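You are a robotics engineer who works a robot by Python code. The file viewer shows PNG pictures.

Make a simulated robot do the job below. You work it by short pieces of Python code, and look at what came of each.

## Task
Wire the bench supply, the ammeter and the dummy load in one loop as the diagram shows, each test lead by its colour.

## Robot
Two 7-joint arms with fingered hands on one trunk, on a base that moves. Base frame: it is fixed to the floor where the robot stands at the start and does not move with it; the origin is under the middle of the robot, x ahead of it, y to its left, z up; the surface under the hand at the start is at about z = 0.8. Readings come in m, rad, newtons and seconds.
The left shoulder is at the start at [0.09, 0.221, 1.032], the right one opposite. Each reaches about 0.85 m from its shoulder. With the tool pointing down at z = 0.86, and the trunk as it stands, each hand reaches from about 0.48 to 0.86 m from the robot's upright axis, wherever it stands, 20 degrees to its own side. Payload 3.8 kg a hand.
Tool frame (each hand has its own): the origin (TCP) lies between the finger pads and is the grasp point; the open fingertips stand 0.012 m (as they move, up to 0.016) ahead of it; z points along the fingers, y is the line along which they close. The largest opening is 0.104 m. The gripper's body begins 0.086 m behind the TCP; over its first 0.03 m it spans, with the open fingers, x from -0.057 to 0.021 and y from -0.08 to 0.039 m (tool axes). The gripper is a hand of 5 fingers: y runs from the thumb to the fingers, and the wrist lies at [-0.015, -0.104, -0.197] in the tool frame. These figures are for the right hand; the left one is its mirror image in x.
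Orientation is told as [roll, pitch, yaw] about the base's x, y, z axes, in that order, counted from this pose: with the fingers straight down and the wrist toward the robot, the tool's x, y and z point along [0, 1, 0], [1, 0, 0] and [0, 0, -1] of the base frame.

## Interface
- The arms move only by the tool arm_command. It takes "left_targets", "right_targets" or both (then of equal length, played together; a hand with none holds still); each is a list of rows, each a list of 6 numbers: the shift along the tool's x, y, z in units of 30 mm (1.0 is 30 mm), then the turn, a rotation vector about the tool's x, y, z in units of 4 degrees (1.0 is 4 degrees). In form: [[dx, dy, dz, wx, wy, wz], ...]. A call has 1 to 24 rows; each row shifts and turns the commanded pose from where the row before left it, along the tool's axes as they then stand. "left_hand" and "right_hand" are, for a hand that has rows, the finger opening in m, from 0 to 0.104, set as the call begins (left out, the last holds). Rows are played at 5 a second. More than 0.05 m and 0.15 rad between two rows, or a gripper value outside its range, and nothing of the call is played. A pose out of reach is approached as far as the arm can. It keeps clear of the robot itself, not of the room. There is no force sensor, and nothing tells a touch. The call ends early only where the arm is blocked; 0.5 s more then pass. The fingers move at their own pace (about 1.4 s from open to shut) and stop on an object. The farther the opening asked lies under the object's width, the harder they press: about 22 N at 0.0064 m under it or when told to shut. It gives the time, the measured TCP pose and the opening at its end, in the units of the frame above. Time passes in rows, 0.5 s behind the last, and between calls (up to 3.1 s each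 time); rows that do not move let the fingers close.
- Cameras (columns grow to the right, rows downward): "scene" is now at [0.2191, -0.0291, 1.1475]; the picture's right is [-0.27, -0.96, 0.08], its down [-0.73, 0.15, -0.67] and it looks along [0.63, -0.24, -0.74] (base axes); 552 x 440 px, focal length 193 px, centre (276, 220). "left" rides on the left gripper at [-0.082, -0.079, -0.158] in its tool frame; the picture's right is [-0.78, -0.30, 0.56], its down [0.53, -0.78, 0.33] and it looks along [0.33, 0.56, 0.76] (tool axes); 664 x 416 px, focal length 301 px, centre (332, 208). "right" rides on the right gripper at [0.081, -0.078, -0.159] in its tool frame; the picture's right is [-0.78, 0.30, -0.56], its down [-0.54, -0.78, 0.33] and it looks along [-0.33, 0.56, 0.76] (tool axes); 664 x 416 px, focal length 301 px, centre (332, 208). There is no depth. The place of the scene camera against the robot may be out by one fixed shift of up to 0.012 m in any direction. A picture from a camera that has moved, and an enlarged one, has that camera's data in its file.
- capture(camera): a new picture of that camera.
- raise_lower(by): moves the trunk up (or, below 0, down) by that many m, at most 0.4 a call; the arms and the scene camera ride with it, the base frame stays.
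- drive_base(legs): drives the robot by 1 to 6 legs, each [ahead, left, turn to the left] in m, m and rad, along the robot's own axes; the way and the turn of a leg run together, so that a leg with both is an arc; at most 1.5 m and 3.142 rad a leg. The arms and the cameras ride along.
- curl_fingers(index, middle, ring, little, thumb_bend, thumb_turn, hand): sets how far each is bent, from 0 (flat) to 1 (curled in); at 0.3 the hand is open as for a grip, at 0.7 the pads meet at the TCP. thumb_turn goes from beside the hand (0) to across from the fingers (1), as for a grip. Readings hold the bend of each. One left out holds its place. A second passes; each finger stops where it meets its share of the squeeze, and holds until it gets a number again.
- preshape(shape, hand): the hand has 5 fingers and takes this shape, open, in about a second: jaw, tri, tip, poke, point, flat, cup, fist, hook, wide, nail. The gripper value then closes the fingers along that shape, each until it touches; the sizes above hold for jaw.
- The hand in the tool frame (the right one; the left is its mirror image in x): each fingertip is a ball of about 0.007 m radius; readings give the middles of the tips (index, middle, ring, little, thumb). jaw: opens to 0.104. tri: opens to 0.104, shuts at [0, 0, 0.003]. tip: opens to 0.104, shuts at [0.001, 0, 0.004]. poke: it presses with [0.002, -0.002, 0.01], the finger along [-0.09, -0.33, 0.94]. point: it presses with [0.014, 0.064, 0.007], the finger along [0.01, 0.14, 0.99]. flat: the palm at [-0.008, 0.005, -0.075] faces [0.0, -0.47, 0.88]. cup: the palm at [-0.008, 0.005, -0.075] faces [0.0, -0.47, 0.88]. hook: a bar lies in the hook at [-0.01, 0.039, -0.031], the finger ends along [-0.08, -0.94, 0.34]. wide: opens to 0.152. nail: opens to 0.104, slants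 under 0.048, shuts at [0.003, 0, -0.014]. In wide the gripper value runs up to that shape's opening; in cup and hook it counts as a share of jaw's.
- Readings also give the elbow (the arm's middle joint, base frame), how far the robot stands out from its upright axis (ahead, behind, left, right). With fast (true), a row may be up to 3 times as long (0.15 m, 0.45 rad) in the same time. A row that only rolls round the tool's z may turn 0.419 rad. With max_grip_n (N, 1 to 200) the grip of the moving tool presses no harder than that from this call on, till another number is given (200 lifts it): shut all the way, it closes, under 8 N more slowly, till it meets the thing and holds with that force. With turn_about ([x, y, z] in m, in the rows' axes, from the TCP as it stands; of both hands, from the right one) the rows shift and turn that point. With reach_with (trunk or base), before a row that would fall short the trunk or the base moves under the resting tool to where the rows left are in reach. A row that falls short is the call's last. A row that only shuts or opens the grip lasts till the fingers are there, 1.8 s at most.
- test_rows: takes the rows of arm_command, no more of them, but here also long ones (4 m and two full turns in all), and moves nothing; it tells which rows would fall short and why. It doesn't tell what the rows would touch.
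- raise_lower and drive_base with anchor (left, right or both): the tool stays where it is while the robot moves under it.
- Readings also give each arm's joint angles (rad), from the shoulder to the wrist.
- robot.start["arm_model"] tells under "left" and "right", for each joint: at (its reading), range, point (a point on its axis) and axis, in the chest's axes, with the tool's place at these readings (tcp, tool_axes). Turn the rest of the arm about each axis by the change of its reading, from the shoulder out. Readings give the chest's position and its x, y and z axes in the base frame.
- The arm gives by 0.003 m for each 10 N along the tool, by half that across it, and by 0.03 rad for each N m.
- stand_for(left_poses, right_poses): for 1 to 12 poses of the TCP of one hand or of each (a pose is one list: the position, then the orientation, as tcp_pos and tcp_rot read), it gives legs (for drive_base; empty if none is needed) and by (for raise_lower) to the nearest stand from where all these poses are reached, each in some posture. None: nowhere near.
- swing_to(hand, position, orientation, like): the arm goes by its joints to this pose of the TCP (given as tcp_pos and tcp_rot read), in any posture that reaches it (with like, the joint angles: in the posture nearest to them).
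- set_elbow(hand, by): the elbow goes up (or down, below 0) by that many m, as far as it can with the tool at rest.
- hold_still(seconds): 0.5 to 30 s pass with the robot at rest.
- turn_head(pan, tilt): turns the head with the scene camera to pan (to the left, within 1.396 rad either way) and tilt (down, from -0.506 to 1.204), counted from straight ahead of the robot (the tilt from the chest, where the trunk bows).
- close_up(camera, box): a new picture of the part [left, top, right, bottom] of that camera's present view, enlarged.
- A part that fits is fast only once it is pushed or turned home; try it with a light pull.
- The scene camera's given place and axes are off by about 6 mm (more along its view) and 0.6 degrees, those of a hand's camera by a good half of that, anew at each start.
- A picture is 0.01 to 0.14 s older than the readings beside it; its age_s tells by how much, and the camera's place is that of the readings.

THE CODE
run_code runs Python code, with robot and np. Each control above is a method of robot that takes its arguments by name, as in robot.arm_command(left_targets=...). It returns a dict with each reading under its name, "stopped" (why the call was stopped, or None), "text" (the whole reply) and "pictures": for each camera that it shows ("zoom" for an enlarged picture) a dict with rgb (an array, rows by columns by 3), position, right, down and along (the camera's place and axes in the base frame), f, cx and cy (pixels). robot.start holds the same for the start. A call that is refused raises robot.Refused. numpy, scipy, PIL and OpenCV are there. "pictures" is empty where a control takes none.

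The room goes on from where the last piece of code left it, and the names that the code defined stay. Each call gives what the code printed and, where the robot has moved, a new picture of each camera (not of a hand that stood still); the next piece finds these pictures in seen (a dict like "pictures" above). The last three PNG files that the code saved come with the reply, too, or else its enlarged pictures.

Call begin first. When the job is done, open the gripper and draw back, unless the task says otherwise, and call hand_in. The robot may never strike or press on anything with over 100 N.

Request:
begin()

```text
The code runs in /workdir/runs/start0.
time: 0.0
left_tcp_pos: [0.5558, 0.1907, 1.1357]
left_tcp_rot: [0.001, -0.001, 0.0]
left_width: 0.1038
left_shape: jaw
left_bend: [0.3, 0.3, 0.3, 0.3, 0.3, 0.97]
left_fingertips: [[-0.0054, 0.0583, 0.0033], [0.0116, 0.0592, 0.0037], [0.0277, 0.0598, 0.0], [0.0429, 0.0577, -0.0191], [0.0006, -0.0593, 0.0022]]
left_joint angles: [1.977, 0.651, -0.777, 1.625, 1.141, -2.011, 0.709]
left_elbow: [0.3334, 0.3846, 1.0839]
right_tcp_pos: [0.4622, -0.182, 1.1773]
right_tcp_rot: [0.001, -0.001, -0.001]
right_width: 0.1036
right_shape: jaw
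right_bend: [0.3, 0.3, 0.3, 0.3, 0.3, 0.97]
right_fingertips: [[0.0055, 0.0575, 0.0032], [-0.0113, 0.0581, 0.0042], [-0.0279, 0.0598, 0.0], [-0.0425, 0.0567, -0.0187], [-0.0004, -0.0592, 0.0026]]
right_joint angles: [2.313, 0.815, -1.007, 1.787, -1.613, 2.011, -2.217]
right_elbow: [0.2783, -0.4167, 1.1423]
trunk travel left (down, up): [-0.125, 0.331]
robot x, y, heading: [-0.0012, 0.0009, -0.002]
stands out: [0.631, 0.316, 0.462, 0.495]
chest position: [0.0519, -0.0015, 1.0435]
chest axes: [[0.9592, 0.0, -0.2826], [0.0, 1.0, 0.0], [0.2826, 0.0, 0.9592]]
head pan, tilt: [-0.281, 0.557]
at 0 s; pictures: scene, right, left
```

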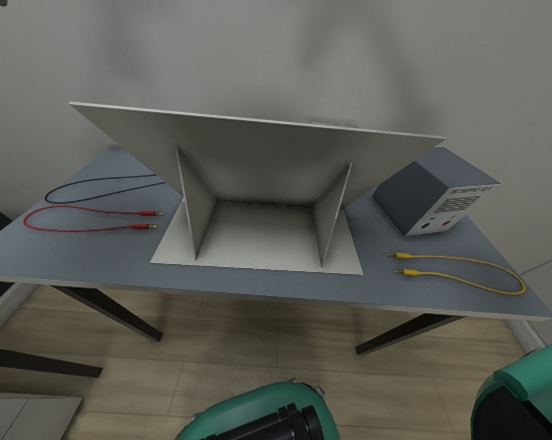

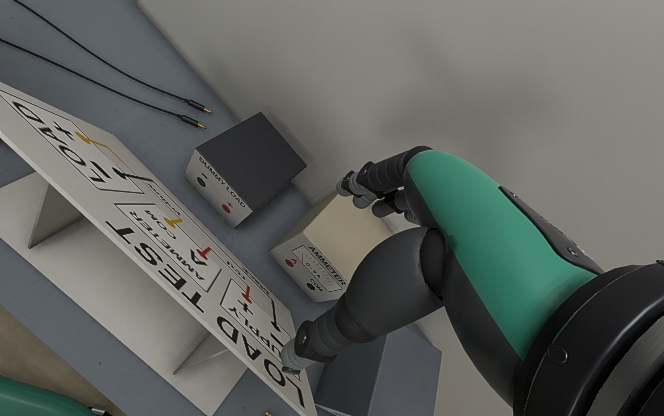

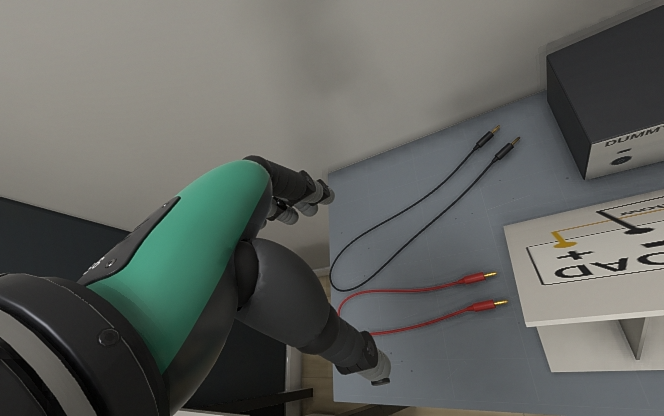

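```python
import numpy as np, json
from PIL import Image
print(robot.start.keys())
for k,v in robot.start['pictures'].items():
    print(k, {a:(np.round(b,3).tolist() if a!='rgb' else b.shape) for a,b in v.items()})
print(json.dumps(robot.start['arm_model'], default=str))
r=robot.close_up(camera='right', box=[0,60,360,416])
r2=robot.close_up(camera='scene', box=[0,80,552,330])
```

```text
dict_keys(['stopped', 'text', 'time', 'left_tcp_pos', 'left_tcp_rot', 'left_width', 'left_shape', 'left_bend', 'left_fingertips', 'left_joint angles', 'left_elbow', 'right_tcp_pos', 'right_tcp_rot', 'right_width', 'right_shape', 'right_bend', 'right_fingertips', 'right_joint angles', 'right_elbow', 'trunk travel left (down, up)', 'robot x, y, heading', 'stands out', 'chest position', 'chest axes', 'head pan, tilt', 'pictures', 'arm_model'])
scene {'position': [0.219, -0.029, 1.148], 'right': [-0.267, -0.961, 0.078], 'down': [-0.726, 0.147, -0.671], 'along': [0.633, -0.236, -0.737], 'f': 192.9, 'cx': 276.0, 'cy': 220.0, 'age_s': 0.031, 'rgb': (440, 552, 3)}
right {'position': [0.384, -0.1, 1.338], 'right': [0.297, -0.778, 0.554], 'down': [-0.777, -0.534, -0.334], 'along': [0.556, -0.331, -0.763], 'f': 301.1, 'cx': 332.0, 'cy': 208.0, 'age_s': 0.036, 'rgb': (416, 664, 3)}
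left {'position': [0.476, 0.11, 1.295], 'right': [-0.296, -0.776, -0.558], 'down': [-0.776, 0.535, -0.332], 'along': [0.556, 0.335, -0.76], 'f': 301.1, 'cx': 332.0, 'cy': 208.0, 'age_s': 0.043, 'rgb': (416, 664, 3)}
{"left": {"at": [1.97728, 0.65136, -0.7765, 1.62508, 1.14197, -2.0101, 0.7093], "range": [[-1.15192, 2.96706], [-0.40143, 2.56563], [-2.56563, 2.56563], [0.03491, 2.51327], [-2.86234, 2.86234], [-2.00713, 2.00713], [-3.00197, 3.00197]], "point": [[0.0396, 0.1521, 0.0002], [0.0396, 0.2211, 0.0002], [0.1036, 0.2742, 0.0278], [0.256, 0.3816, 0.1164], [0.2849, 0.3368, 0.2115], [0.3001, 0.2053, 0.3911], [0.3443, 0.2053, 0.3583]], "axis": [[0.0, -1.0, 0.0], [-0.3958, 0.0, 0.9184], [-0.7304, -0.6062, -0.3147], [0.6745, -0.5673, -0.4725], [-0.068, 0.5895, -0.8049], [-0.3882, -0.7589, -0.5229], [-0.8029, -0.0001, 0.5961]], "slides": [false, false, false, false, false, false, false], "tcp": [0.456, 0.1903, 0.2313], "tool_axes": [[-0.0001, 1.0, 0.0], [0.9593, 0.0001, 0.2824], [0.2824, 0.0, -0.9593]]}, "right": {"at": [2.31239, 0.81559, -1.00723, 1.78757, -1.61321, 2.00992, -2.21604], "range": [[-1.15192, 2.96706], [-0.40143, 2.56563], [-2.56563, 2.56563], [0.03491, 2.51327], [-2.86234, 2.86234], [-2.00713, 2.00713], [-3.00197, 3.00197]], "point": [[0.0396, -0.1521, 0.0002], [0.0396, -0.2211, 0.0002], [0.0838, -0.2849, 0.0407], [0.1899, -0.4166, 0.1594], [0.2032, -0.3581, 0.2504], [0.1991, -0.197, 0.4046], [0.2433, -0.1969, 0.3718]], "axis": [[0.0, -1.0, 0.0], [0.6757, 0.0, -0.7372], [0.5053, -0.7282, 0.4631], [-0.858, -0.3662, 0.3603], [-0.0181, 0.7225, 0.6911], [-0.4765, 0.6015, -0.6412], [0.8032, 0.0014, -0.5957]], "slides": [false, false, false, false, false, false, false], "tcp": [0.3551, -0.1817, 0.245], "tool_axes": [[-0.0011, 1.0, 0.0008], [0.9591, 0.0008, 0.283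], [0.283, 0.0011, -0.9591]]}}
at 0 s; pictures: 002_zoom.png, 003_zoom.png
```

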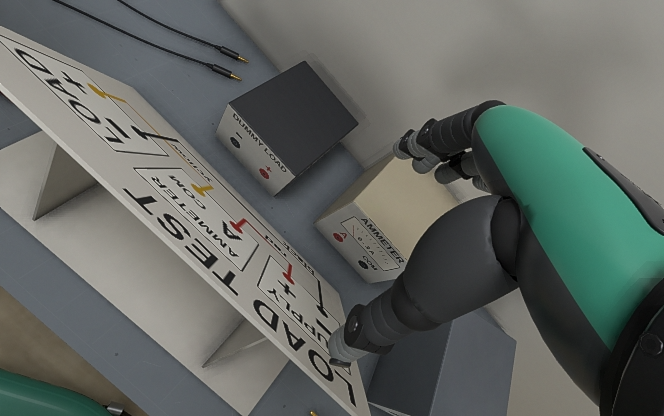

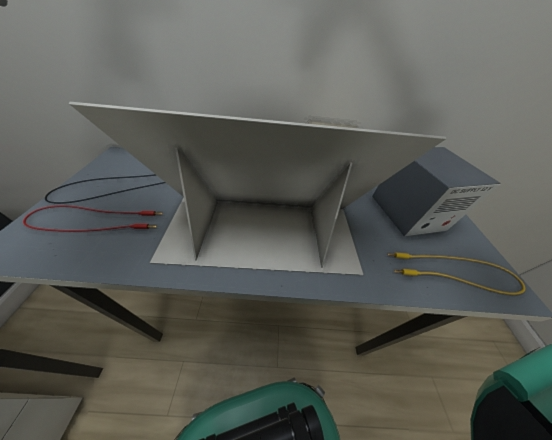

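```python
import time
from scipy.spatial.transform import Rotation as Rot
np.set_printoptions(precision=4, suppress=True, linewidth=150)
def ray(p,u,v):
    d=np.array(p['along'])+np.array(p['right'])*(u-p['cx'])/p['f']+np.array(p['down'])*(v-p['cy'])/p['f']
    return np.array(p['position']), d/np.linalg.norm(d)
def hit(p,u,v,z=0.8):
    o,d=ray(p,u,v); return o+d*(z-o[2])/d[2]
def proj(p,X):
    X=np.array(X)-np.array(p['position'])
    z=X@np.array(p['along'])
    return np.array([p['cx']+p['f']*(X@np.array(p['right']))/z, p['cy']+p['f']*(X@np.array(p['down']))/z])
def tri(obs):
    A=np.zeros((3,3));b=np.zeros(3);R=[]
    for p,u,v in obs:
        o,d=ray(p,u,v);M=np.eye(3)-np.outer(d,d);A+=M;b+=M@o;R.append((o,M))
    X=np.linalg.solve(A,b)
    return X,[round(float(np.linalg.norm(M@(X-o))),4) for o,M in R]
S0=robot.start['pictures']
print('red tip a',tri([(S0['scene'],162,213),(S0['left'],497,274)]))
print('red tip b',tri([(S0['scene'],156,226),(S0['left'],508,302)]))
print('black a',tri([(S0['right'],213,112),(S0['left'],499,126)]))
print('black b',tri([(S0['right'],207,128),(S0['left'],520,138)]))
print('board top left',tri([(S0['scene'],69,102),(S0['left'],525,323)]))
for n,(u,v) in dict(base_l=(151,262),base_r=(363,275),edge1=(0,280),edge2=(552,318),back1=(114,145),back2=(444,148),ytip1=(388,255),ytip2=(394,271),yloop=(524,285),sup1=(405,236),sup2=(447,231),sup3=(373,195),foot1=(215,200),foot2=(315,205)).items():
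    print(n,hit(S0['scene'],u,v))
```

```text
red tip a (array([0.572 , 0.1169, 0.8176]), [0.0048, 0.0048])
red tip b (array([0.5348, 0.1251, 0.8173]), [0.0048, 0.0048])
black a (array([ 0.7794, -0.0112,  0.8193]), [0.0091, 0.0091])
black b (array([ 0.741 , -0.0209,  0.8178]), [0.009, 0.009])
board top left (array([0.4904, 0.1148, 1.0654]), [0.0032, 0.0032])
base_l [0.4601 0.1266 0.8   ]
base_r [ 0.3381 -0.2733  0.8   ]
edge1 [0.4781 0.3598 0.8   ]
edge2 [ 0.1769 -0.5818  0.8   ]
back1 [0.9499 0.3003 0.8   ]
back2 [ 0.7779 -0.9662  0.8   ]
ytip1 [ 0.3672 -0.3569  0.8   ]
ytip2 [ 0.3306 -0.3439  0.8   ]
yloop [ 0.2375 -0.602   0.8   ]
sup1 [ 0.4044 -0.4358  0.8   ]
sup2 [ 0.3942 -0.5605  0.8   ]
sup3 [ 0.5568 -0.4492  0.8   ]
foot1 [ 0.6172 -0.0027  0.8   ]
foot2 [ 0.5494 -0.2585  0.8   ]
at 0 s; pictures: none, as the robot has not moved
```

```python
r=robot.raise_lower(by=0.32)
print(r['text'])
r=robot.turn_head(pan=-0.28,tilt=0.85)
print(r['text'])
```

```text
time: 4.5
left_tcp_pos: [0.5553, 0.1894, 1.4552]
left_tcp_rot: [0.0, 0.002, 0.002]
left_width: 0.1038
left_shape: jaw
left_bend: [0.3, 0.3, 0.3, 0.3, 0.3, 0.97]
left_fingertips: [[-0.0054, 0.0583, 0.0033], [0.0116, 0.0592, 0.0037], [0.0277, 0.0598, 0.0], [0.0429, 0.0577, -0.0191], [0.0006, -0.0593, 0.0022]]
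left_joint angles: [1.56, 0.436, -0.62, 1.358, 0.805, -1.95, 0.475]
left_elbow: [0.2814, 0.3311, 1.3968]
right_tcp_pos: [0.4625, -0.1807, 1.4959]
right_tcp_rot: [0.001, 0.001, -0.001]
right_width: 0.1035
right_shape: jaw
right_bend: [0.3, 0.3, 0.3, 0.3, 0.3, 0.97]
right_fingertips: [[0.0055, 0.0575, 0.0032], [-0.0113, 0.0581, 0.0042], [-0.0279, 0.0598, 0.0], [-0.0425, 0.0567, -0.0187], [-0.0004, -0.0592, 0.0026]]
right_joint angles: [1.944, 0.747, -1.08, 1.618, -1.763, 1.878, -2.349]
right_elbow: [0.2212, -0.4016, 1.4759]
trunk travel left (down, up): [-0.445, 0.011]
robot x, y, heading: [-0.0012, 0.0009, -0.002]
stands out: [0.632, 0.316, 0.407, 0.478]
chest position: [-0.0291, 0.0001, 1.3767]
chest axes: [[1.0, 0.0, -0.0009], [0.0, 1.0, 0.0001], [0.0009, -0.0001, 1.0]]
head pan, tilt: [-0.281, 0.557]
time: 5.7
left_tcp_pos: [0.5547, 0.191, 1.4559]
left_tcp_rot: [0.0, 0.0, 0.002]
left_width: 0.1038
left_shape: jaw
left_bend: [0.3, 0.3, 0.3, 0.3, 0.3, 0.97]
left_fingertips: [[-0.0054, 0.0583, 0.0033], [0.0116, 0.0592, 0.0037], [0.0277, 0.0598, 0.0], [0.0429, 0.0577, -0.0191], [0.0006, -0.0593, 0.0022]]
left_joint angles: [1.566, 0.435, -0.62, 1.354, 0.805, -1.951, 0.475]
left_elbow: [0.2842, 0.3301, 1.3987]
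right_tcp_pos: [0.4628, -0.1806, 1.4969]
right_tcp_rot: [-0.001, 0.001, 0.0]
right_width: 0.1035
right_shape: jaw
right_bend: [0.3, 0.3, 0.3, 0.3, 0.3, 0.97]
right_fingertips: [[0.0055, 0.0575, 0.0032], [-0.0113, 0.0581, 0.0042], [-0.0279, 0.0598, 0.0], [-0.0425, 0.0567, -0.0187], [-0.0004, -0.0592, 0.0026]]
right_joint angles: [1.946, 0.744, -1.08, 1.614, -1.763, 1.878, -2.351]
right_elbow: [0.2212, -0.4016, 1.4759]
trunk travel left (down, up): [-0.445, 0.011]
robot x, y, heading: [-0.0012, 0.0009, -0.002]
stands out: [0.631, 0.316, 0.406, 0.478]
chest position: [-0.0293, 0.0002, 1.3765]
chest axes: [[1.0, 0.0, -0.0007], [0.0, 1.0, 0.0], [0.0007, 0.0, 1.0]]
head pan, tilt: [-0.278, 0.85]
at 6 s; pictures: scene, right, left
```

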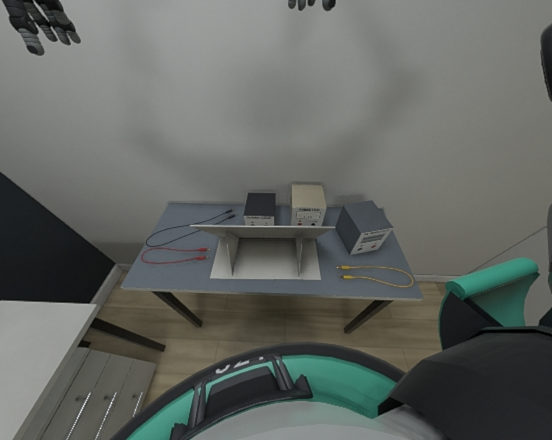

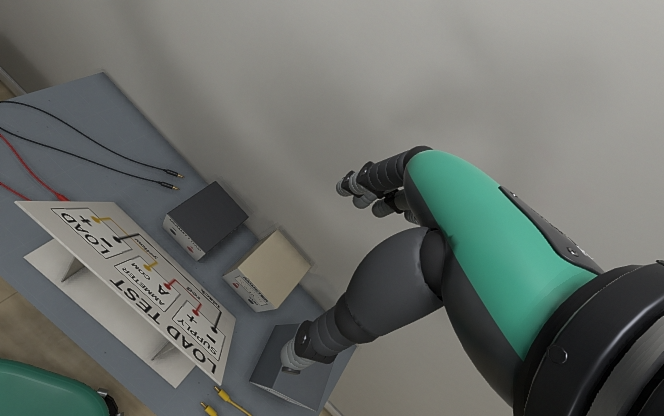

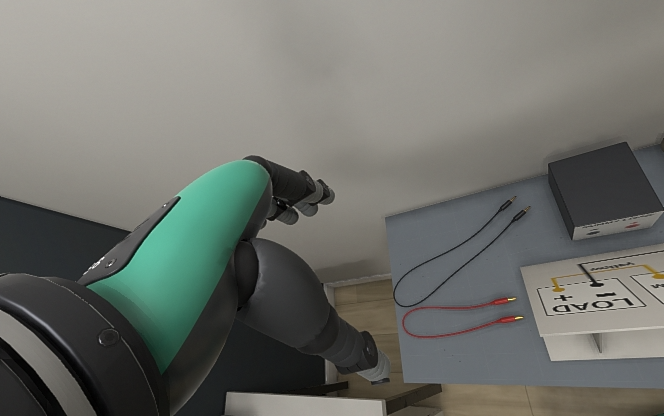

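```python
S1=dict(seen)
z1=robot.close_up(camera='scene', box=[120,160,430,320])['pictures']['zoom']
z2=robot.close_up(camera='right', box=[0,170,330,416])['pictures']['zoom']
z3=robot.close_up(camera='left', box=[380,130,664,400])['pictures']['zoom']
for z in (z1,z2,z3): print({a:(np.round(b,3).tolist() if a!='rgb' else b.shape) for a,b in z.items()})
```

```text
{'position': [0.087, -0.025, 1.494], 'right': [-0.274, -0.962, 0.0], 'down': [-0.723, 0.206, -0.659], 'along': [0.634, -0.181, -0.752], 'f': 343.6, 'cx': 277.8, 'cy': 184.4, 'age_s': 0.039, 'rgb': (440, 552, 3)}
{'position': [0.383, -0.1, 1.656], 'right': [0.297, -0.776, 0.556], 'down': [-0.776, -0.536, -0.332], 'along': [0.555, -0.333, -0.762], 'f': 509.1, 'cx': 561.4, 'cy': 64.3, 'age_s': 0.044, 'rgb': (416, 664, 3)}
{'position': [0.476, 0.109, 1.614], 'right': [-0.296, -0.777, -0.556], 'down': [-0.778, 0.534, -0.332], 'along': [0.555, 0.334, -0.762], 'f': 463.9, 'cx': 152.5, 'cy': 120.2, 'age_s': 0.051, 'rgb': (416, 664, 3)}
at 6 s; pictures: 007_zoom.png, 008_zoom.png, 009_zoom.png
```

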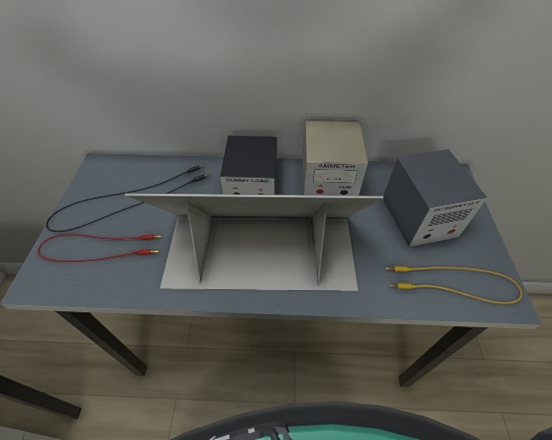

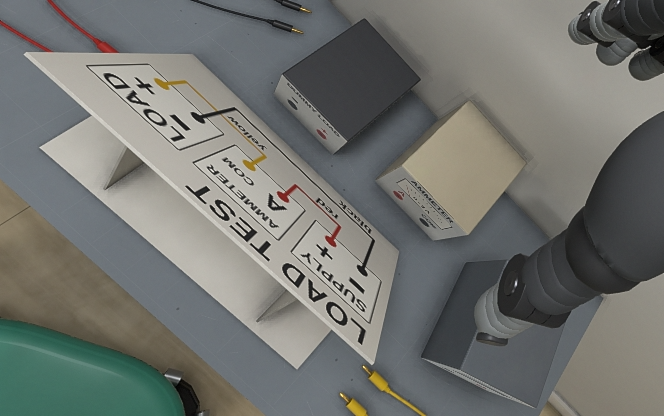

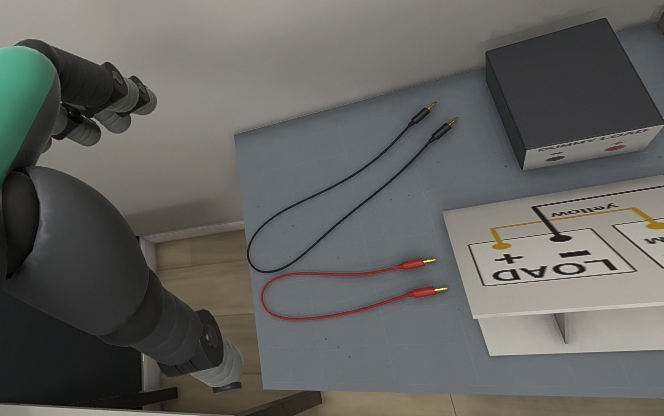

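```python
R0=np.array([[0,1,0],[1,0,0],[0,0,-1.]]).T
def rpy2R(r): return Rot.from_euler('xyz',r).as_matrix()@R0
def R2rpy(R): return Rot.from_matrix(R@R0.T).as_euler('xyz')
AM=robot.start['arm_model']
def fk(side,q,full=False):
    m=AM[side]; R=np.eye(3); t=np.zeros(3); P=[];A=[]
    for i in range(7):
        p=np.array(m['point'][i]);a=np.array(m['axis'][i]);a=a/np.linalg.norm(a)
        P.append(R@p+t);A.append(R@a)
        Ri=Rot.from_rotvec(a*(q[i]-m['at'][i])).as_matrix()
        t=R@(p-Ri@p)+t; R=R@Ri
    pos=R@np.array(m['tcp'])+t; Rt=R@np.array(m['tool_axes']).T
    return (pos,Rt,np.array(P),np.array(A)) if full else (pos,Rt)
ST=r
def chest(st): return np.array(st['chest position']), np.array(st['chest axes']).T
for st in (robot.start,r):
  for s in ('left','right'):
    c,C=chest(st); p,Rr,P,A=fk(s,st[s+'_joint angles'],True)
    print(s,c+C@p,st[s+'_tcp_pos'],R2rpy(C@Rr),st[s+'_tcp_rot'], c+C@P[3], st[s+'_elbow'])
    print('  pts in tool', (P[4:]-p)@Rr)
# triangulate
def T(name,*obs): 
    X,e=tri(obs); print(name,X,e); return X
T('load top front-left',(z2,281,74),(z3,525,150),(z1,221,176))
T('load top back-left',(z2,364,18),(z3,485,53),(z1,227,136))
T('load top back-right',(z2,421,81),(z3,605,18),(z1,277,136))
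T('load top front-right',(z2,346,142),(z1,276,176))
T('load -',(z2,293,103),(z3,555,158))
T('load +',(z2,321,133),(z3,614,147))
T('amm TFL',(z2,402,166),(z1,305,161))
T('amm TFR',(z2,467,234),(z1,368,162))
T('amm TBL',(z2,469,101),(z1,305,121))
T('amm TBR',(z2,527,163),(z1,361,122))
T('amm A',(z2,398,195),(z1,319,191))
T('amm COM',(z2,424,222),(z1,343,192))
T('board TL',(z2,24,54),(z3,474,317),(z1,124,193))
T('board TR',(z2,372,365),(z1,383,197))
T('sup TBL',(z2,465,262),(z1,398,157))
T('sup TFL',(z2,421,358),(z1,430,209))
T('sup TFR',(z2,540,409),(z1,487,198))
T('y1',(z2,362,365),(z1,386,268))
T('y2',(z2,339,392),(z1,389,286))
T('base FL',(z2,40,146),(z3,490,356),(z1,160,288))
T('base FR',(z2,297,369),(z1,358,291))
T('red a',(z3,437,259),(S0['left'],497,274))
T('red b',(z3,448,289),(S0['left'],508,302))
T('black a',(z3,437,102),(S0['left'],499,126),(z2,311,11))
T('black b',(z3,458,118),(S0['left'],520,138),(z2,304,32))
print('board bottom L',hit(z3,442,211,0.82),hit(z2,191,54,0.82),'R',hit(z2,398,250,0.82))
for n,(u,v) in dict(FL=(3,305),FR=(541,324),BL=(87,153),BR=(468,164),sbfl=(410,246),sbfr=(460,237),sbbl=(384,195)).items(): print(n,hit(z1,u,v,0.81))
```

```text
left [0.5547 0.1889 1.1362] [0.5558, 0.1907, 1.1357] [0.0013 0.001  0.0007] [0.001, -0.001, 0.0] [0.3304 0.38   1.0827] [0.3334, 0.3846, 1.0839]
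  pts in tool [[ 0.1464 -0.1696 -0.0292]
 [ 0.015  -0.1044 -0.1973]
 [ 0.015  -0.0713 -0.1534]]
right [ 0.4615 -0.1832  1.1784] [0.4622, -0.182, 1.1773] [ 0.0002 -0.0002  0.0015] [0.001, -0.001, -0.001] [ 0.2791 -0.418   1.1429] [0.2783, -0.4167, 1.1423]
  pts in tool [[-0.176  -0.1442 -0.0481]
 [-0.015  -0.1045 -0.1972]
 [-0.015  -0.0714 -0.1533]]
left [0.5549 0.1904 1.4565] [0.5547, 0.191, 1.4559] [0.0001 0.0017 0.0016] [0.0, 0.0, 0.002] [0.2824 0.3287 1.3993] [0.2842, 0.3301, 1.3987]
  pts in tool [[ 0.1097 -0.2018 -0.0203]
 [ 0.015  -0.1044 -0.1973]
 [ 0.015  -0.0713 -0.1534]]
right [ 0.4623 -0.1812  1.4978] [0.4628, -0.1806, 1.4969] [0.0006 0.0013 0.0015] [-0.001, 0.001, 0.0] [ 0.2216 -0.3995  1.4748] [0.2212, -0.4016, 1.4759]
  pts in tool [[-0.1661 -0.1833 -0.0533]
 [-0.015  -0.1045 -0.1972]
 [-0.015  -0.0714 -0.1533]]
load top front-left [ 0.6359 -0.0419  0.9146] [0.0071, 0.0085, 0.0042]
load top back-left [ 0.7738 -0.0847  0.9119] [0.0099, 0.0094, 0.0006]
load top back-right [ 0.7341 -0.2061  0.9138] [0.0082, 0.0095, 0.0018]
load top front-right [ 0.6029 -0.1646  0.9137] [0.0031, 0.0031]
load - [ 0.6234 -0.0706  0.8646] [0.0092, 0.0092]
load + [ 0.6059 -0.1257  0.8616] [0.0084, 0.0084]
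amm TFL [ 0.6026 -0.2385  0.9426] [0.0022, 0.0022]
amm TFR [ 0.5589 -0.3697  0.945 ] [0.0013, 0.0013]
amm TBL [ 0.7441 -0.2861  0.9386] [0.001, 0.001]
amm TBR [ 0.7037 -0.4219  0.9364] [0.0012, 0.0012]
amm A [ 0.5918 -0.2768  0.8366] [0.0005, 0.0005]
amm COM [ 0.5734 -0.3341  0.8351] [0.0006, 0.0006]
board TL [0.4897 0.1154 1.0758] [0.005, 0.0054, 0.0015]
board TR [ 0.3763 -0.2834  1.0652] [0.0001, 0.0001]
sup TBL [ 0.5029 -0.3733  1.0119] [0.0192, 0.0192]
sup TFL [ 0.3878 -0.3798  0.9852] [0.0218, 0.0218]
sup TFR [ 0.3967 -0.5653  0.9434] [0.0028, 0.0028]
y1 [ 0.3686 -0.3521  0.8031] [0.0012, 0.0012]
y2 [ 0.3305 -0.3401  0.7989] [0.0014, 0.0014]
base FL [0.4513 0.1286 0.8166] [0.0086, 0.009, 0.003]
base FR [ 0.3393 -0.2735  0.796 ] [0.0006, 0.0006]
red a [0.5694 0.1206 0.8209] [0.0006, 0.0006]
red b [0.5279 0.1285 0.8557] [0.0007, 0.0007]
black a [ 0.7836 -0.0119  0.808 ] [0.0077, 0.0064, 0.0139]
black b [ 0.7464 -0.0219  0.8039] [0.0078, 0.0067, 0.0145]
board bottom L [0.6241 0.0773 0.82  ] [0.6391 0.0743 0.82  ] R [ 0.5226 -0.3204  0.82  ]
FL [0.5041 0.4348 0.81  ]
FR [ 0.174  -0.5844  0.81  ]
BL [0.93   0.3057 0.81  ]
BR [ 0.5908 -0.7215  0.81  ]
sbfl [ 0.4004 -0.4291  0.81  ]
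sbfr [ 0.3899 -0.5539  0.81  ]
sbbl [ 0.5536 -0.4429  0.81  ]
at 6 s; pictures: none, as the robot has not moved
```

```python
import pickle,os
LOG=[]   # all pictures
def upd(r):
    global ST
    ST=r
    if r.get('stopped'): print('STOPPED:',r['stopped'])
    return r
def pose(s,st=None):
    st=st or ST
    return np.array(st[s+'_tcp_pos']), rpy2R(st[s+'_tcp_rot'])
def rows_between(p0,Ra,p1,Rb,step=0.03,rstep=0.1,n=None):
    rv=Rot.from_matrix(Ra.T@Rb).as_rotvec()
    if n is None: n=max(1,int(np.ceil(max(np.linalg.norm(p1-p0)/step,np.linalg.norm(rv)/rstep))))
    rows=[];Rc=Ra.copy()
    for i in range(n):
        d=Rc.T@((p1-p0)/n)
        rows.append(list(d/0.03)+list(np.degrees(rv/n)/4))
        Rc=Rc@Rot.from_rotvec(rv/n).as_matrix()
    return [[float(x) for x in r] for r in rows]
def play(s,rows,hand=None,**kw):
    r=None
    for i in range(0,len(rows),24):
        a={s+'_targets':rows[i:i+24]}
        if hand is not None: a[s+'_hand']=hand
        r=upd(robot.arm_command(**a,**kw))
        if r.get('stopped'): break
    return r
def goto(s,p,R=None,step=0.03,rstep=0.1,hand=None,fix=0,**kw):
    p0,Ra=pose(s); p=np.array(p,float)
    if R is None: R=Ra
    r=play(s,rows_between(p0,Ra,p,R,step,rstep),hand,**kw)
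    for k in range(fix):
        if r.get('stopped'): break
        p0,Ra=pose(s)
        if np.linalg.norm(p0-p)<0.0006 and Rot.from_matrix(Ra.T@R).magnitude()<0.004: break
        r=play(s,rows_between(p0,Ra,p,R,step,rstep),None,**kw)
    p0,Ra=pose(s)
    print(s,'at',p0,'rpy',np.round(np.degrees(R2rpy(Ra)),1),'err mm',np.round((p0-p)*1000,1),'deg',round(np.degrees(Rot.from_matrix(Ra.T@R).magnitude()),2),'w',ST[s+'_width'])
    return r
def camR(p): return np.array([p['right'],p['down'],p['along']]).T
CAM={}
for s in ('left','right'):
    p0,Ra=pose(s,robot.start); pc=S0[s]
    CAM[s]=(Ra.T@(np.array(pc['position'])-p0), Ra.T@camR(pc)); print(CAM[s])
def lookpose(s,campos,target,up):
    a=np.array(target,float)-np.array(campos,float);a/=np.linalg.norm(a)
    d=-np.array(up,float);d-=a*(d@a);d/=np.linalg.norm(d)
    Rc=np.array([np.cross(d,a),d,a]).T
    R=Rc@CAM[s][1].T; U,_,V=np.linalg.svd(R);R=U@V
    return np.array(campos)-R@CAM[s][0],R
def test(s,p,R):
    p0,Ra=pose(s)
    rows=rows_between(p0,Ra,np.array(p),R,0.05,0.14)
    if len(rows)>24: rows=rows_between(p0,Ra,np.array(p),R,n=24)
    return robot.test_rows(**{s+'_targets':rows})['text']
def snap(s,tag=''):
    r=robot.capture(camera=s); p=dict(r['pictures'][s]); p['cam']=s; p['tag']=tag; p['st']={k:v for k,v in ST.items() if k!='pictures'}
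    LOG.append(p); return p
for S_,st in ((S0,robot.start),(S1,r)):
    for s in S_:
        p=dict(S_[s]);p['cam']=s;p['tag']='init';p['st']={k:v for k,v in st.items() if k!='pictures'};LOG.append(p)
print(repr(S0['right']['position']),repr(S0['right']['right']))
for s,cp,tg in (('right',[0.55,-0.2,1.4],[0.58,-0.22,0.8]),('left',[0.6,0.12,1.38],[0.6,-0.02,0.8])):
    p,R=lookpose(s,cp,tg,[0.956,-0.292,0])
    print(s,p,np.degrees(R2rpy(R)),test(s,p,R))
```

```text
(array([-0.0807, -0.0796, -0.1593]), array([[-0.7761,  0.5349,  0.3342],
       [-0.2962, -0.7768,  0.5556],
       [ 0.5568,  0.3323,  0.7613]]))
(array([ 0.0818, -0.0782, -0.1603]), array([[-0.7773, -0.535 , -0.331 ],
       [ 0.2979, -0.7765,  0.5553],
       [-0.5541,  0.3329,  0.763 ]]))
array([ 0.3839, -0.1003,  1.3376]) array([ 0.2966, -0.7782,  0.5536])
right [ 0.5254 -0.194   1.2054] [ 23.7494  30.2961 -37.7934] every row is in reach
right fingertips at the last pose, as now bent (base frame): [[0.569, -0.22, 1.177], [0.557, -0.23, 1.17], [0.545, -0.242, 1.167], [0.535, -0.262, 1.178], [0.485, -0.162, 1.235]]
left [0.5665 0.082  1.1912] [-40.0354  33.7023  -4.7823] every row is in reach
left fingertips at the last pose, as now bent (base frame): [[0.615, 0.071, 1.161], [0.611, 0.084, 1.15], [0.608, 0.099, 1.143], [0.611, 0.123, 1.149], [0.517, 0.084, 1.223]]
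at 6 s; pictures: scene
```

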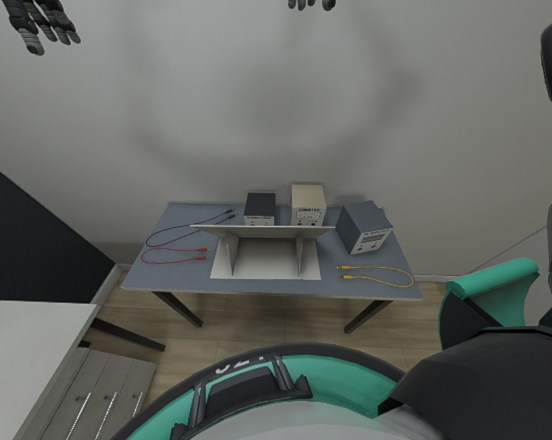

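```python
p,R=lookpose('right',[0.55,-0.2,1.42],[0.58,-0.22,0.8],[0.956,-0.292,0])
goto('right',p,R)
a1=snap('right','top1')
print(ST['right_joint angles'],ST['right_elbow'],ST['chest position'])
```

```text
right at [ 0.5227 -0.1944  1.2266] rpy [ 23.6  30.3 -37.5] err mm [-2.4 -0.6  1.1] deg 0.37 w 0.1035
[1.436, 0.972, -1.243, 1.677, -1.7, 1.44, -1.571] [0.1962, -0.4444, 1.3604] [-0.0292, 0.0001, 1.3762]
at 9 s; pictures: scene, right
```

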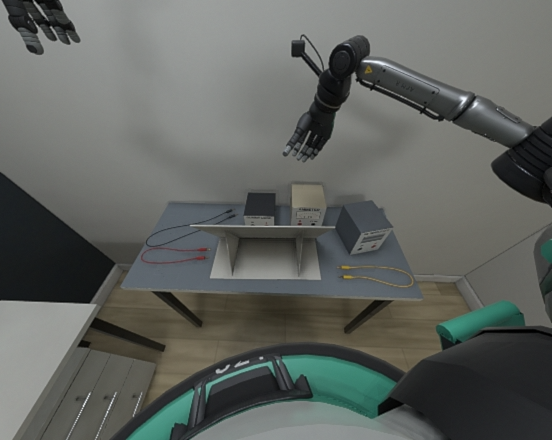

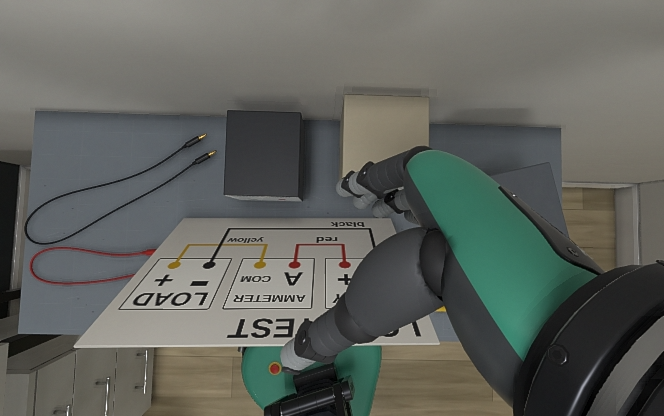

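```python
ims=[];V={}
for pan,tilt in ((1.1,0.75),(-1.2,0.75),(0.3,0.9)):
    upd(robot.turn_head(pan=pan,tilt=tilt))
    p=snap('scene',f'room{pan}');V[pan]=p
    Image.fromarray(p['rgb']).resize((1104,880),Image.LANCZOS).save(f'room_{len(ims)}.png'); ims.append(p)
```

```text
at 16 s; pictures: scene, room_0.png, room_1.png, room_2.png
```

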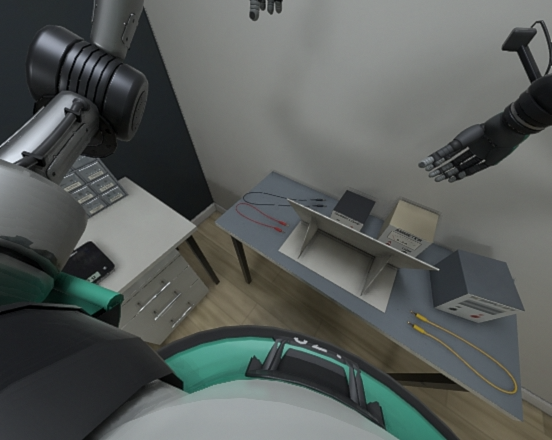

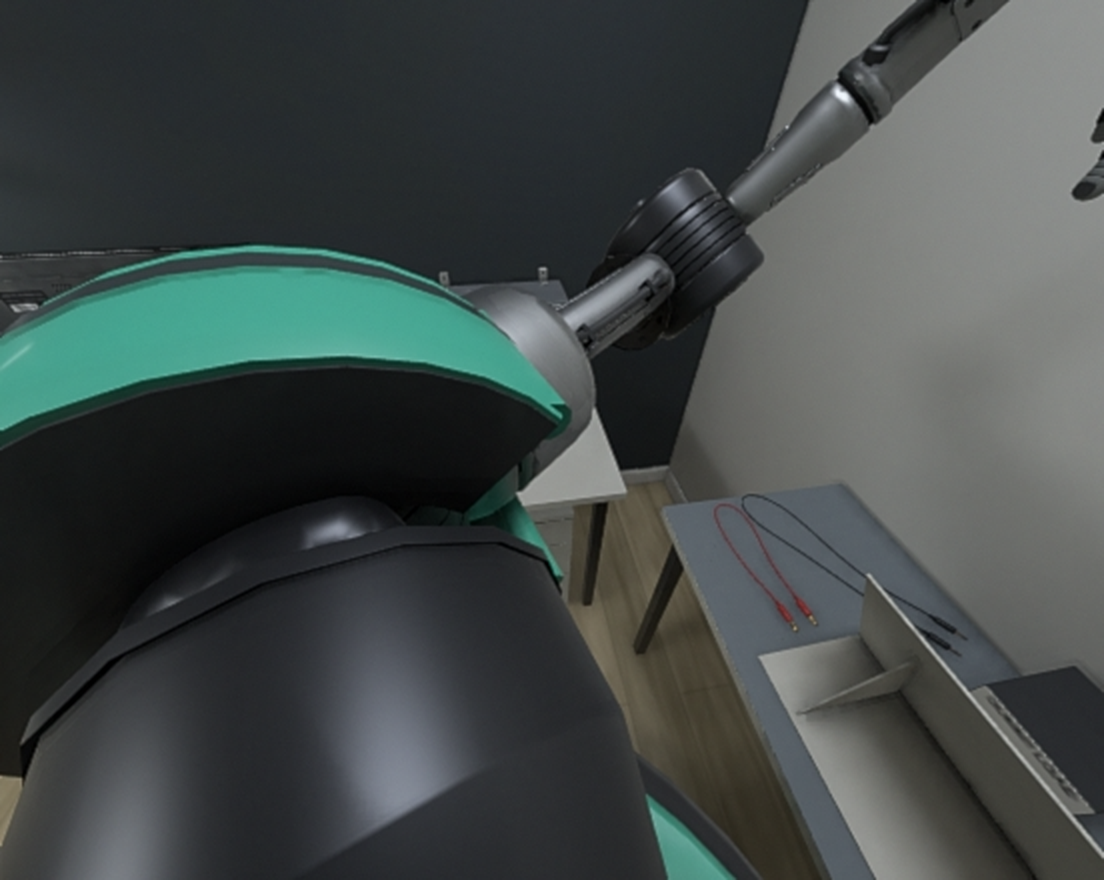

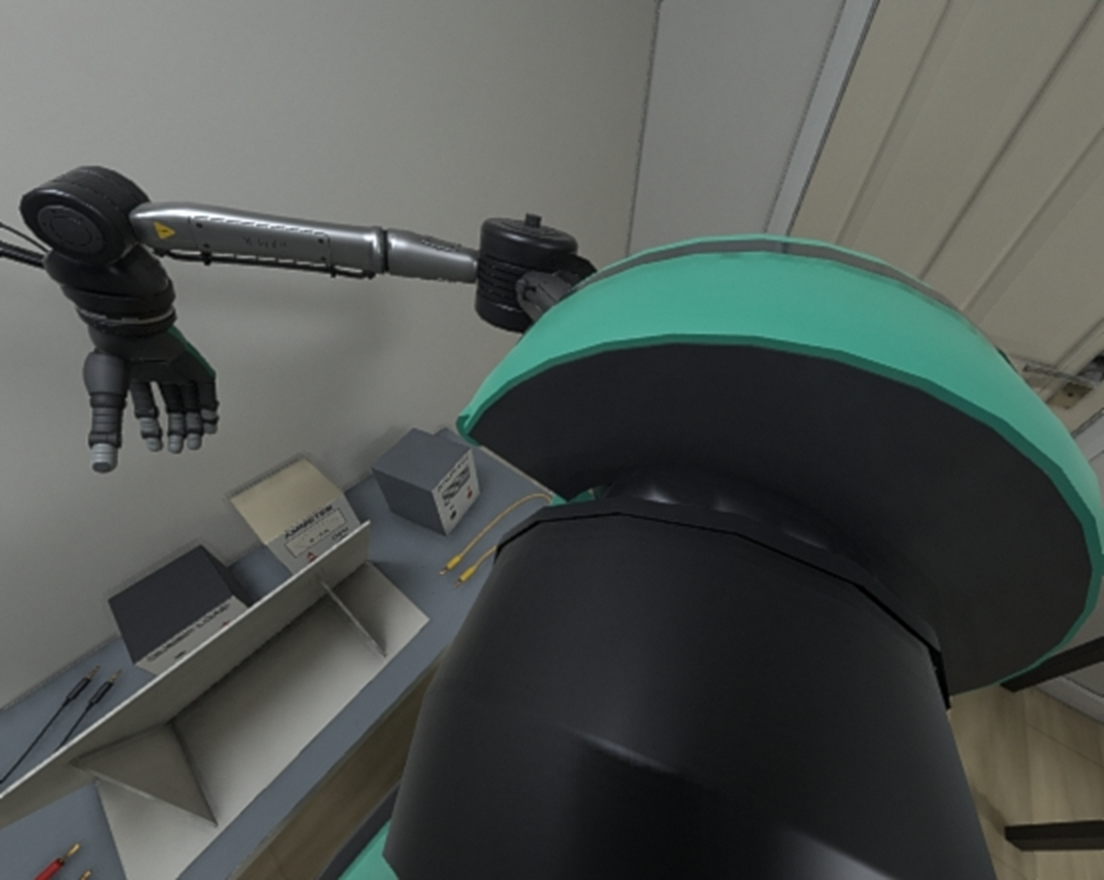

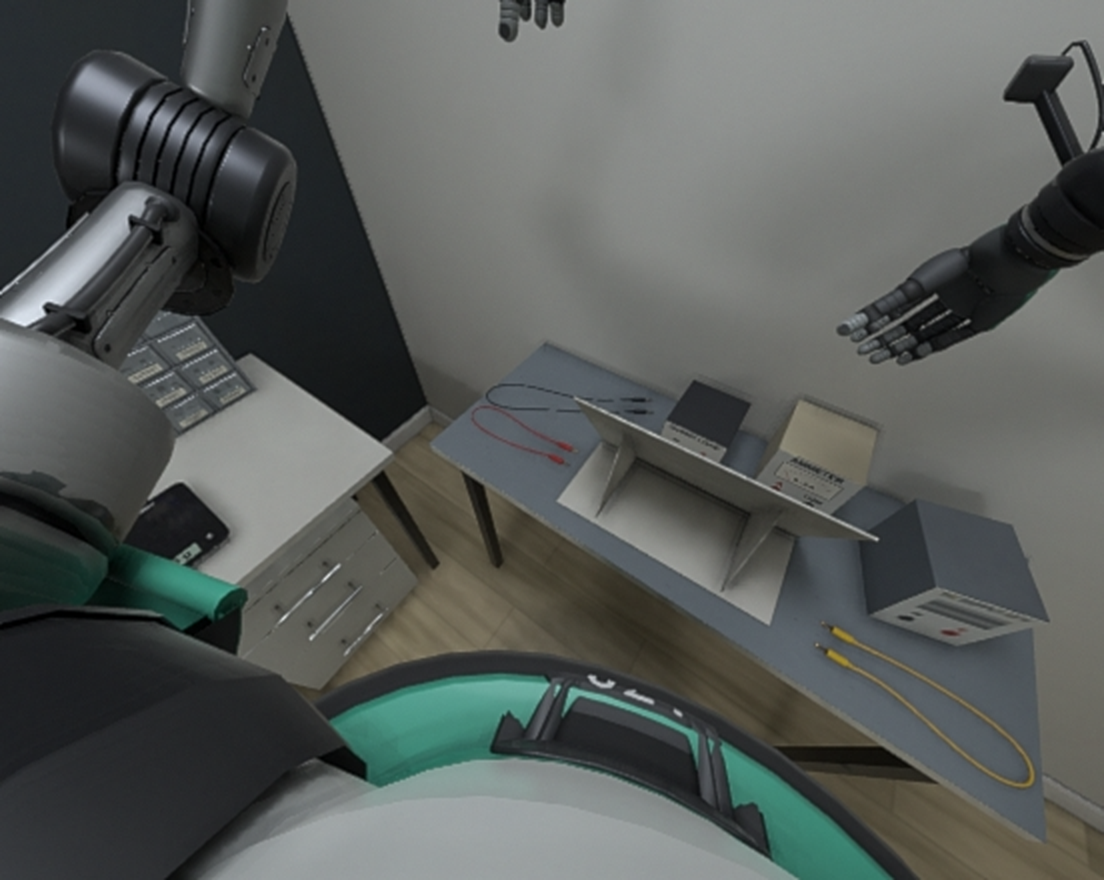

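```python
upd(robot.turn_head(pan=-0.28,tilt=0.85))
eu=np.array([np.cos(np.radians(-16.3)),np.sin(np.radians(-16.3)),0]);ev=np.cross([0,0,1.],eu);ez=np.array([0,0,1.])
def W(u,v,z): return u*eu+v*ev+z*ez
def UV(X): return np.array([X@eu,X@ev,X[2]])
views=[(W(0.58,-0.25,1.40),W(0.6,-0.15,0.8),eu),
       (W(0.35,-0.35,1.40),W(0.62,-0.25,0.85),eu),
       (W(0.30,0.0,1.45),W(0.62,-0.10,0.85),eu),
       (W(0.58,-0.4,1.36),W(0.58,-0.1,0.85),ev+eu*0.3),
       (W(0.5,-0.1,1.40),W(0.6,0.1,0.85),ev+eu),
       (W(0.55,-0.05,1.42),W(0.6,-0.3,0.85),eu-ev*0.7)]
for cp,tg,up in views:
    p,R=lookpose('right',cp,tg,up)
    print(UV(p),np.degrees(R2rpy(R)),test('right',p,R)[:200])
```

```text
[ 0.55   -0.2162  1.2091] [ 35.0573  34.833  -30.8988] every row is in reach
right fingertips at the last pose, as now bent (base frame): [[0.513, -0.38, 1.175], [0.501, -0.389, 1.166], [0.49, -0.401, 1.161], [0.48, -0.422, 1.167], [0.426, -0.335, 1.24]]
[ 0.4011 -0.3142  1.214 ] [ 42.591   12.2943 -31.9847] every row is in reach
right fingertips at the last pose, as now bent (base frame): [[0.349, -0.438, 1.202], [0.341, -0.447, 1.189], [0.332, -0.459, 1.181], [0.318, -0.478, 1.185], [0.249, -0.38, 1.223
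[ 0.3576 -0.0289  1.2647] [ 24.0887   4.5367 -34.7368] right hand would fall short: row 5 (row 5: joint 4 at its end (1 is at the shoulder); short by 0.032 m and 0.07 rad; the last pose is in reach with the trunk moved by -0.1 m; with reach_with the robot
[ 0.5662 -0.3313  1.1767] [42.7973  8.9982 40.7883] right hand would fall short: row 7, 8, 9, 10 (row 7: joint 7 at its end (1 is at the shoulder); short by 0.025 m and 0.122 rad; no clear posture reaches the last pose from here; it does with the base 
[ 0.5059 -0.0565  1.2087] [38.2892 16.0908 12.7028] every row is in reach
right fingertips at the last pose, as now bent (base frame): [[0.525, -0.177, 1.193], [0.525, -0.19, 1.182], [0.527, -0.206, 1.175], [0.531, -0.229, 1.181], [0.415, -0.207, 1.223
[ 0.5362 -0.1083  1.2332] [ 13.1896  11.5286 -73.7079] every row is in reach
right fingertips at the last pose, as now bent (base frame): [[0.507, -0.307, 1.219], [0.492, -0.311, 1.214], [0.475, -0.316, 1.214], [0.457, -0.322, 1.229], [0.47, -0.198, 1.242
at 17 s; pictures: scene
```

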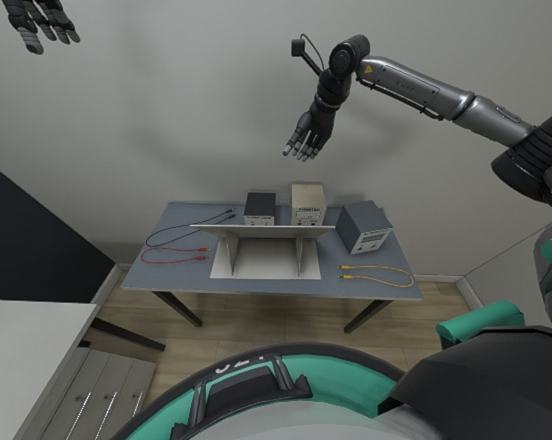

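```python
def snaphi(s,k=2,tag=''):
    base=snap(s,tag); H,Wd=base['rgb'].shape[:2]
    big=np.zeros((H*k,Wd*k,3),np.uint8)
    for i in range(k):
        for j in range(k):
            z=robot.close_up(camera=s,box=[j*Wd/k,i*H/k,(j+1)*Wd/k,(i+1)*H/k])['pictures']['zoom']
            big[i*H:(i+1)*H,j*Wd:(j+1)*Wd]=z['rgb']
            if i==0 and j==0: z0=z
    p=dict(base);p.update(rgb=big,f=z0['f'],cx=z0['cx'],cy=z0['cy']); LOG[-1]=p
    return p
def show(p,name,scale=1,box=None):
    im=Image.fromarray(p['rgb'] if isinstance(p,dict) else p)
    if box: im=im.crop(box)
    if scale!=1: im=im.resize((int(im.width*scale),int(im.height*scale)),Image.LANCZOS)
    im.save(name+'.png')
CR=[snaphi('right',2,'c0')]
print(CR[0]['f'],CR[0]['cx'],CR[0]['cy'],CR[0]['position'],a1['position'])
for i in (0,1,4,5):
    p,R=lookpose('right',*views[i]); goto('right',p,R); CR.append(snaphi('right',2,f'c{i}'))
for i in (1,2,3): show(CR[i],f'c{i}')
```

```text
602.1 664.0 416.0 [ 0.5467 -0.1991  1.4222] [ 0.5463 -0.199   1.4217]
right at [ 0.4692 -0.3611  1.2086] rpy [ 35.4  34.8 -31.2] err mm [ 2.   0.8 -0.5] deg 0.6 w 0.1035
right at [ 0.2953 -0.4149  1.2132] rpy [ 42.3  12.4 -31.8] err mm [-1.5 -0.8 -0.8] deg 0.37 w 0.1035
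right at [ 0.4689 -0.1932  1.2103] rpy [38.6 16.  12.8] err mm [-0.8  3.1  1.6] deg 0.26 w 0.1035
right at [ 0.4847 -0.2584  1.2329] rpy [ 13.3  11.5 -74. ] err mm [ 0.5 -3.9 -0.3] deg 0.34 w 0.1035
at 27 s; pictures: scene, right, c1.png, c2.png, c3.png
```

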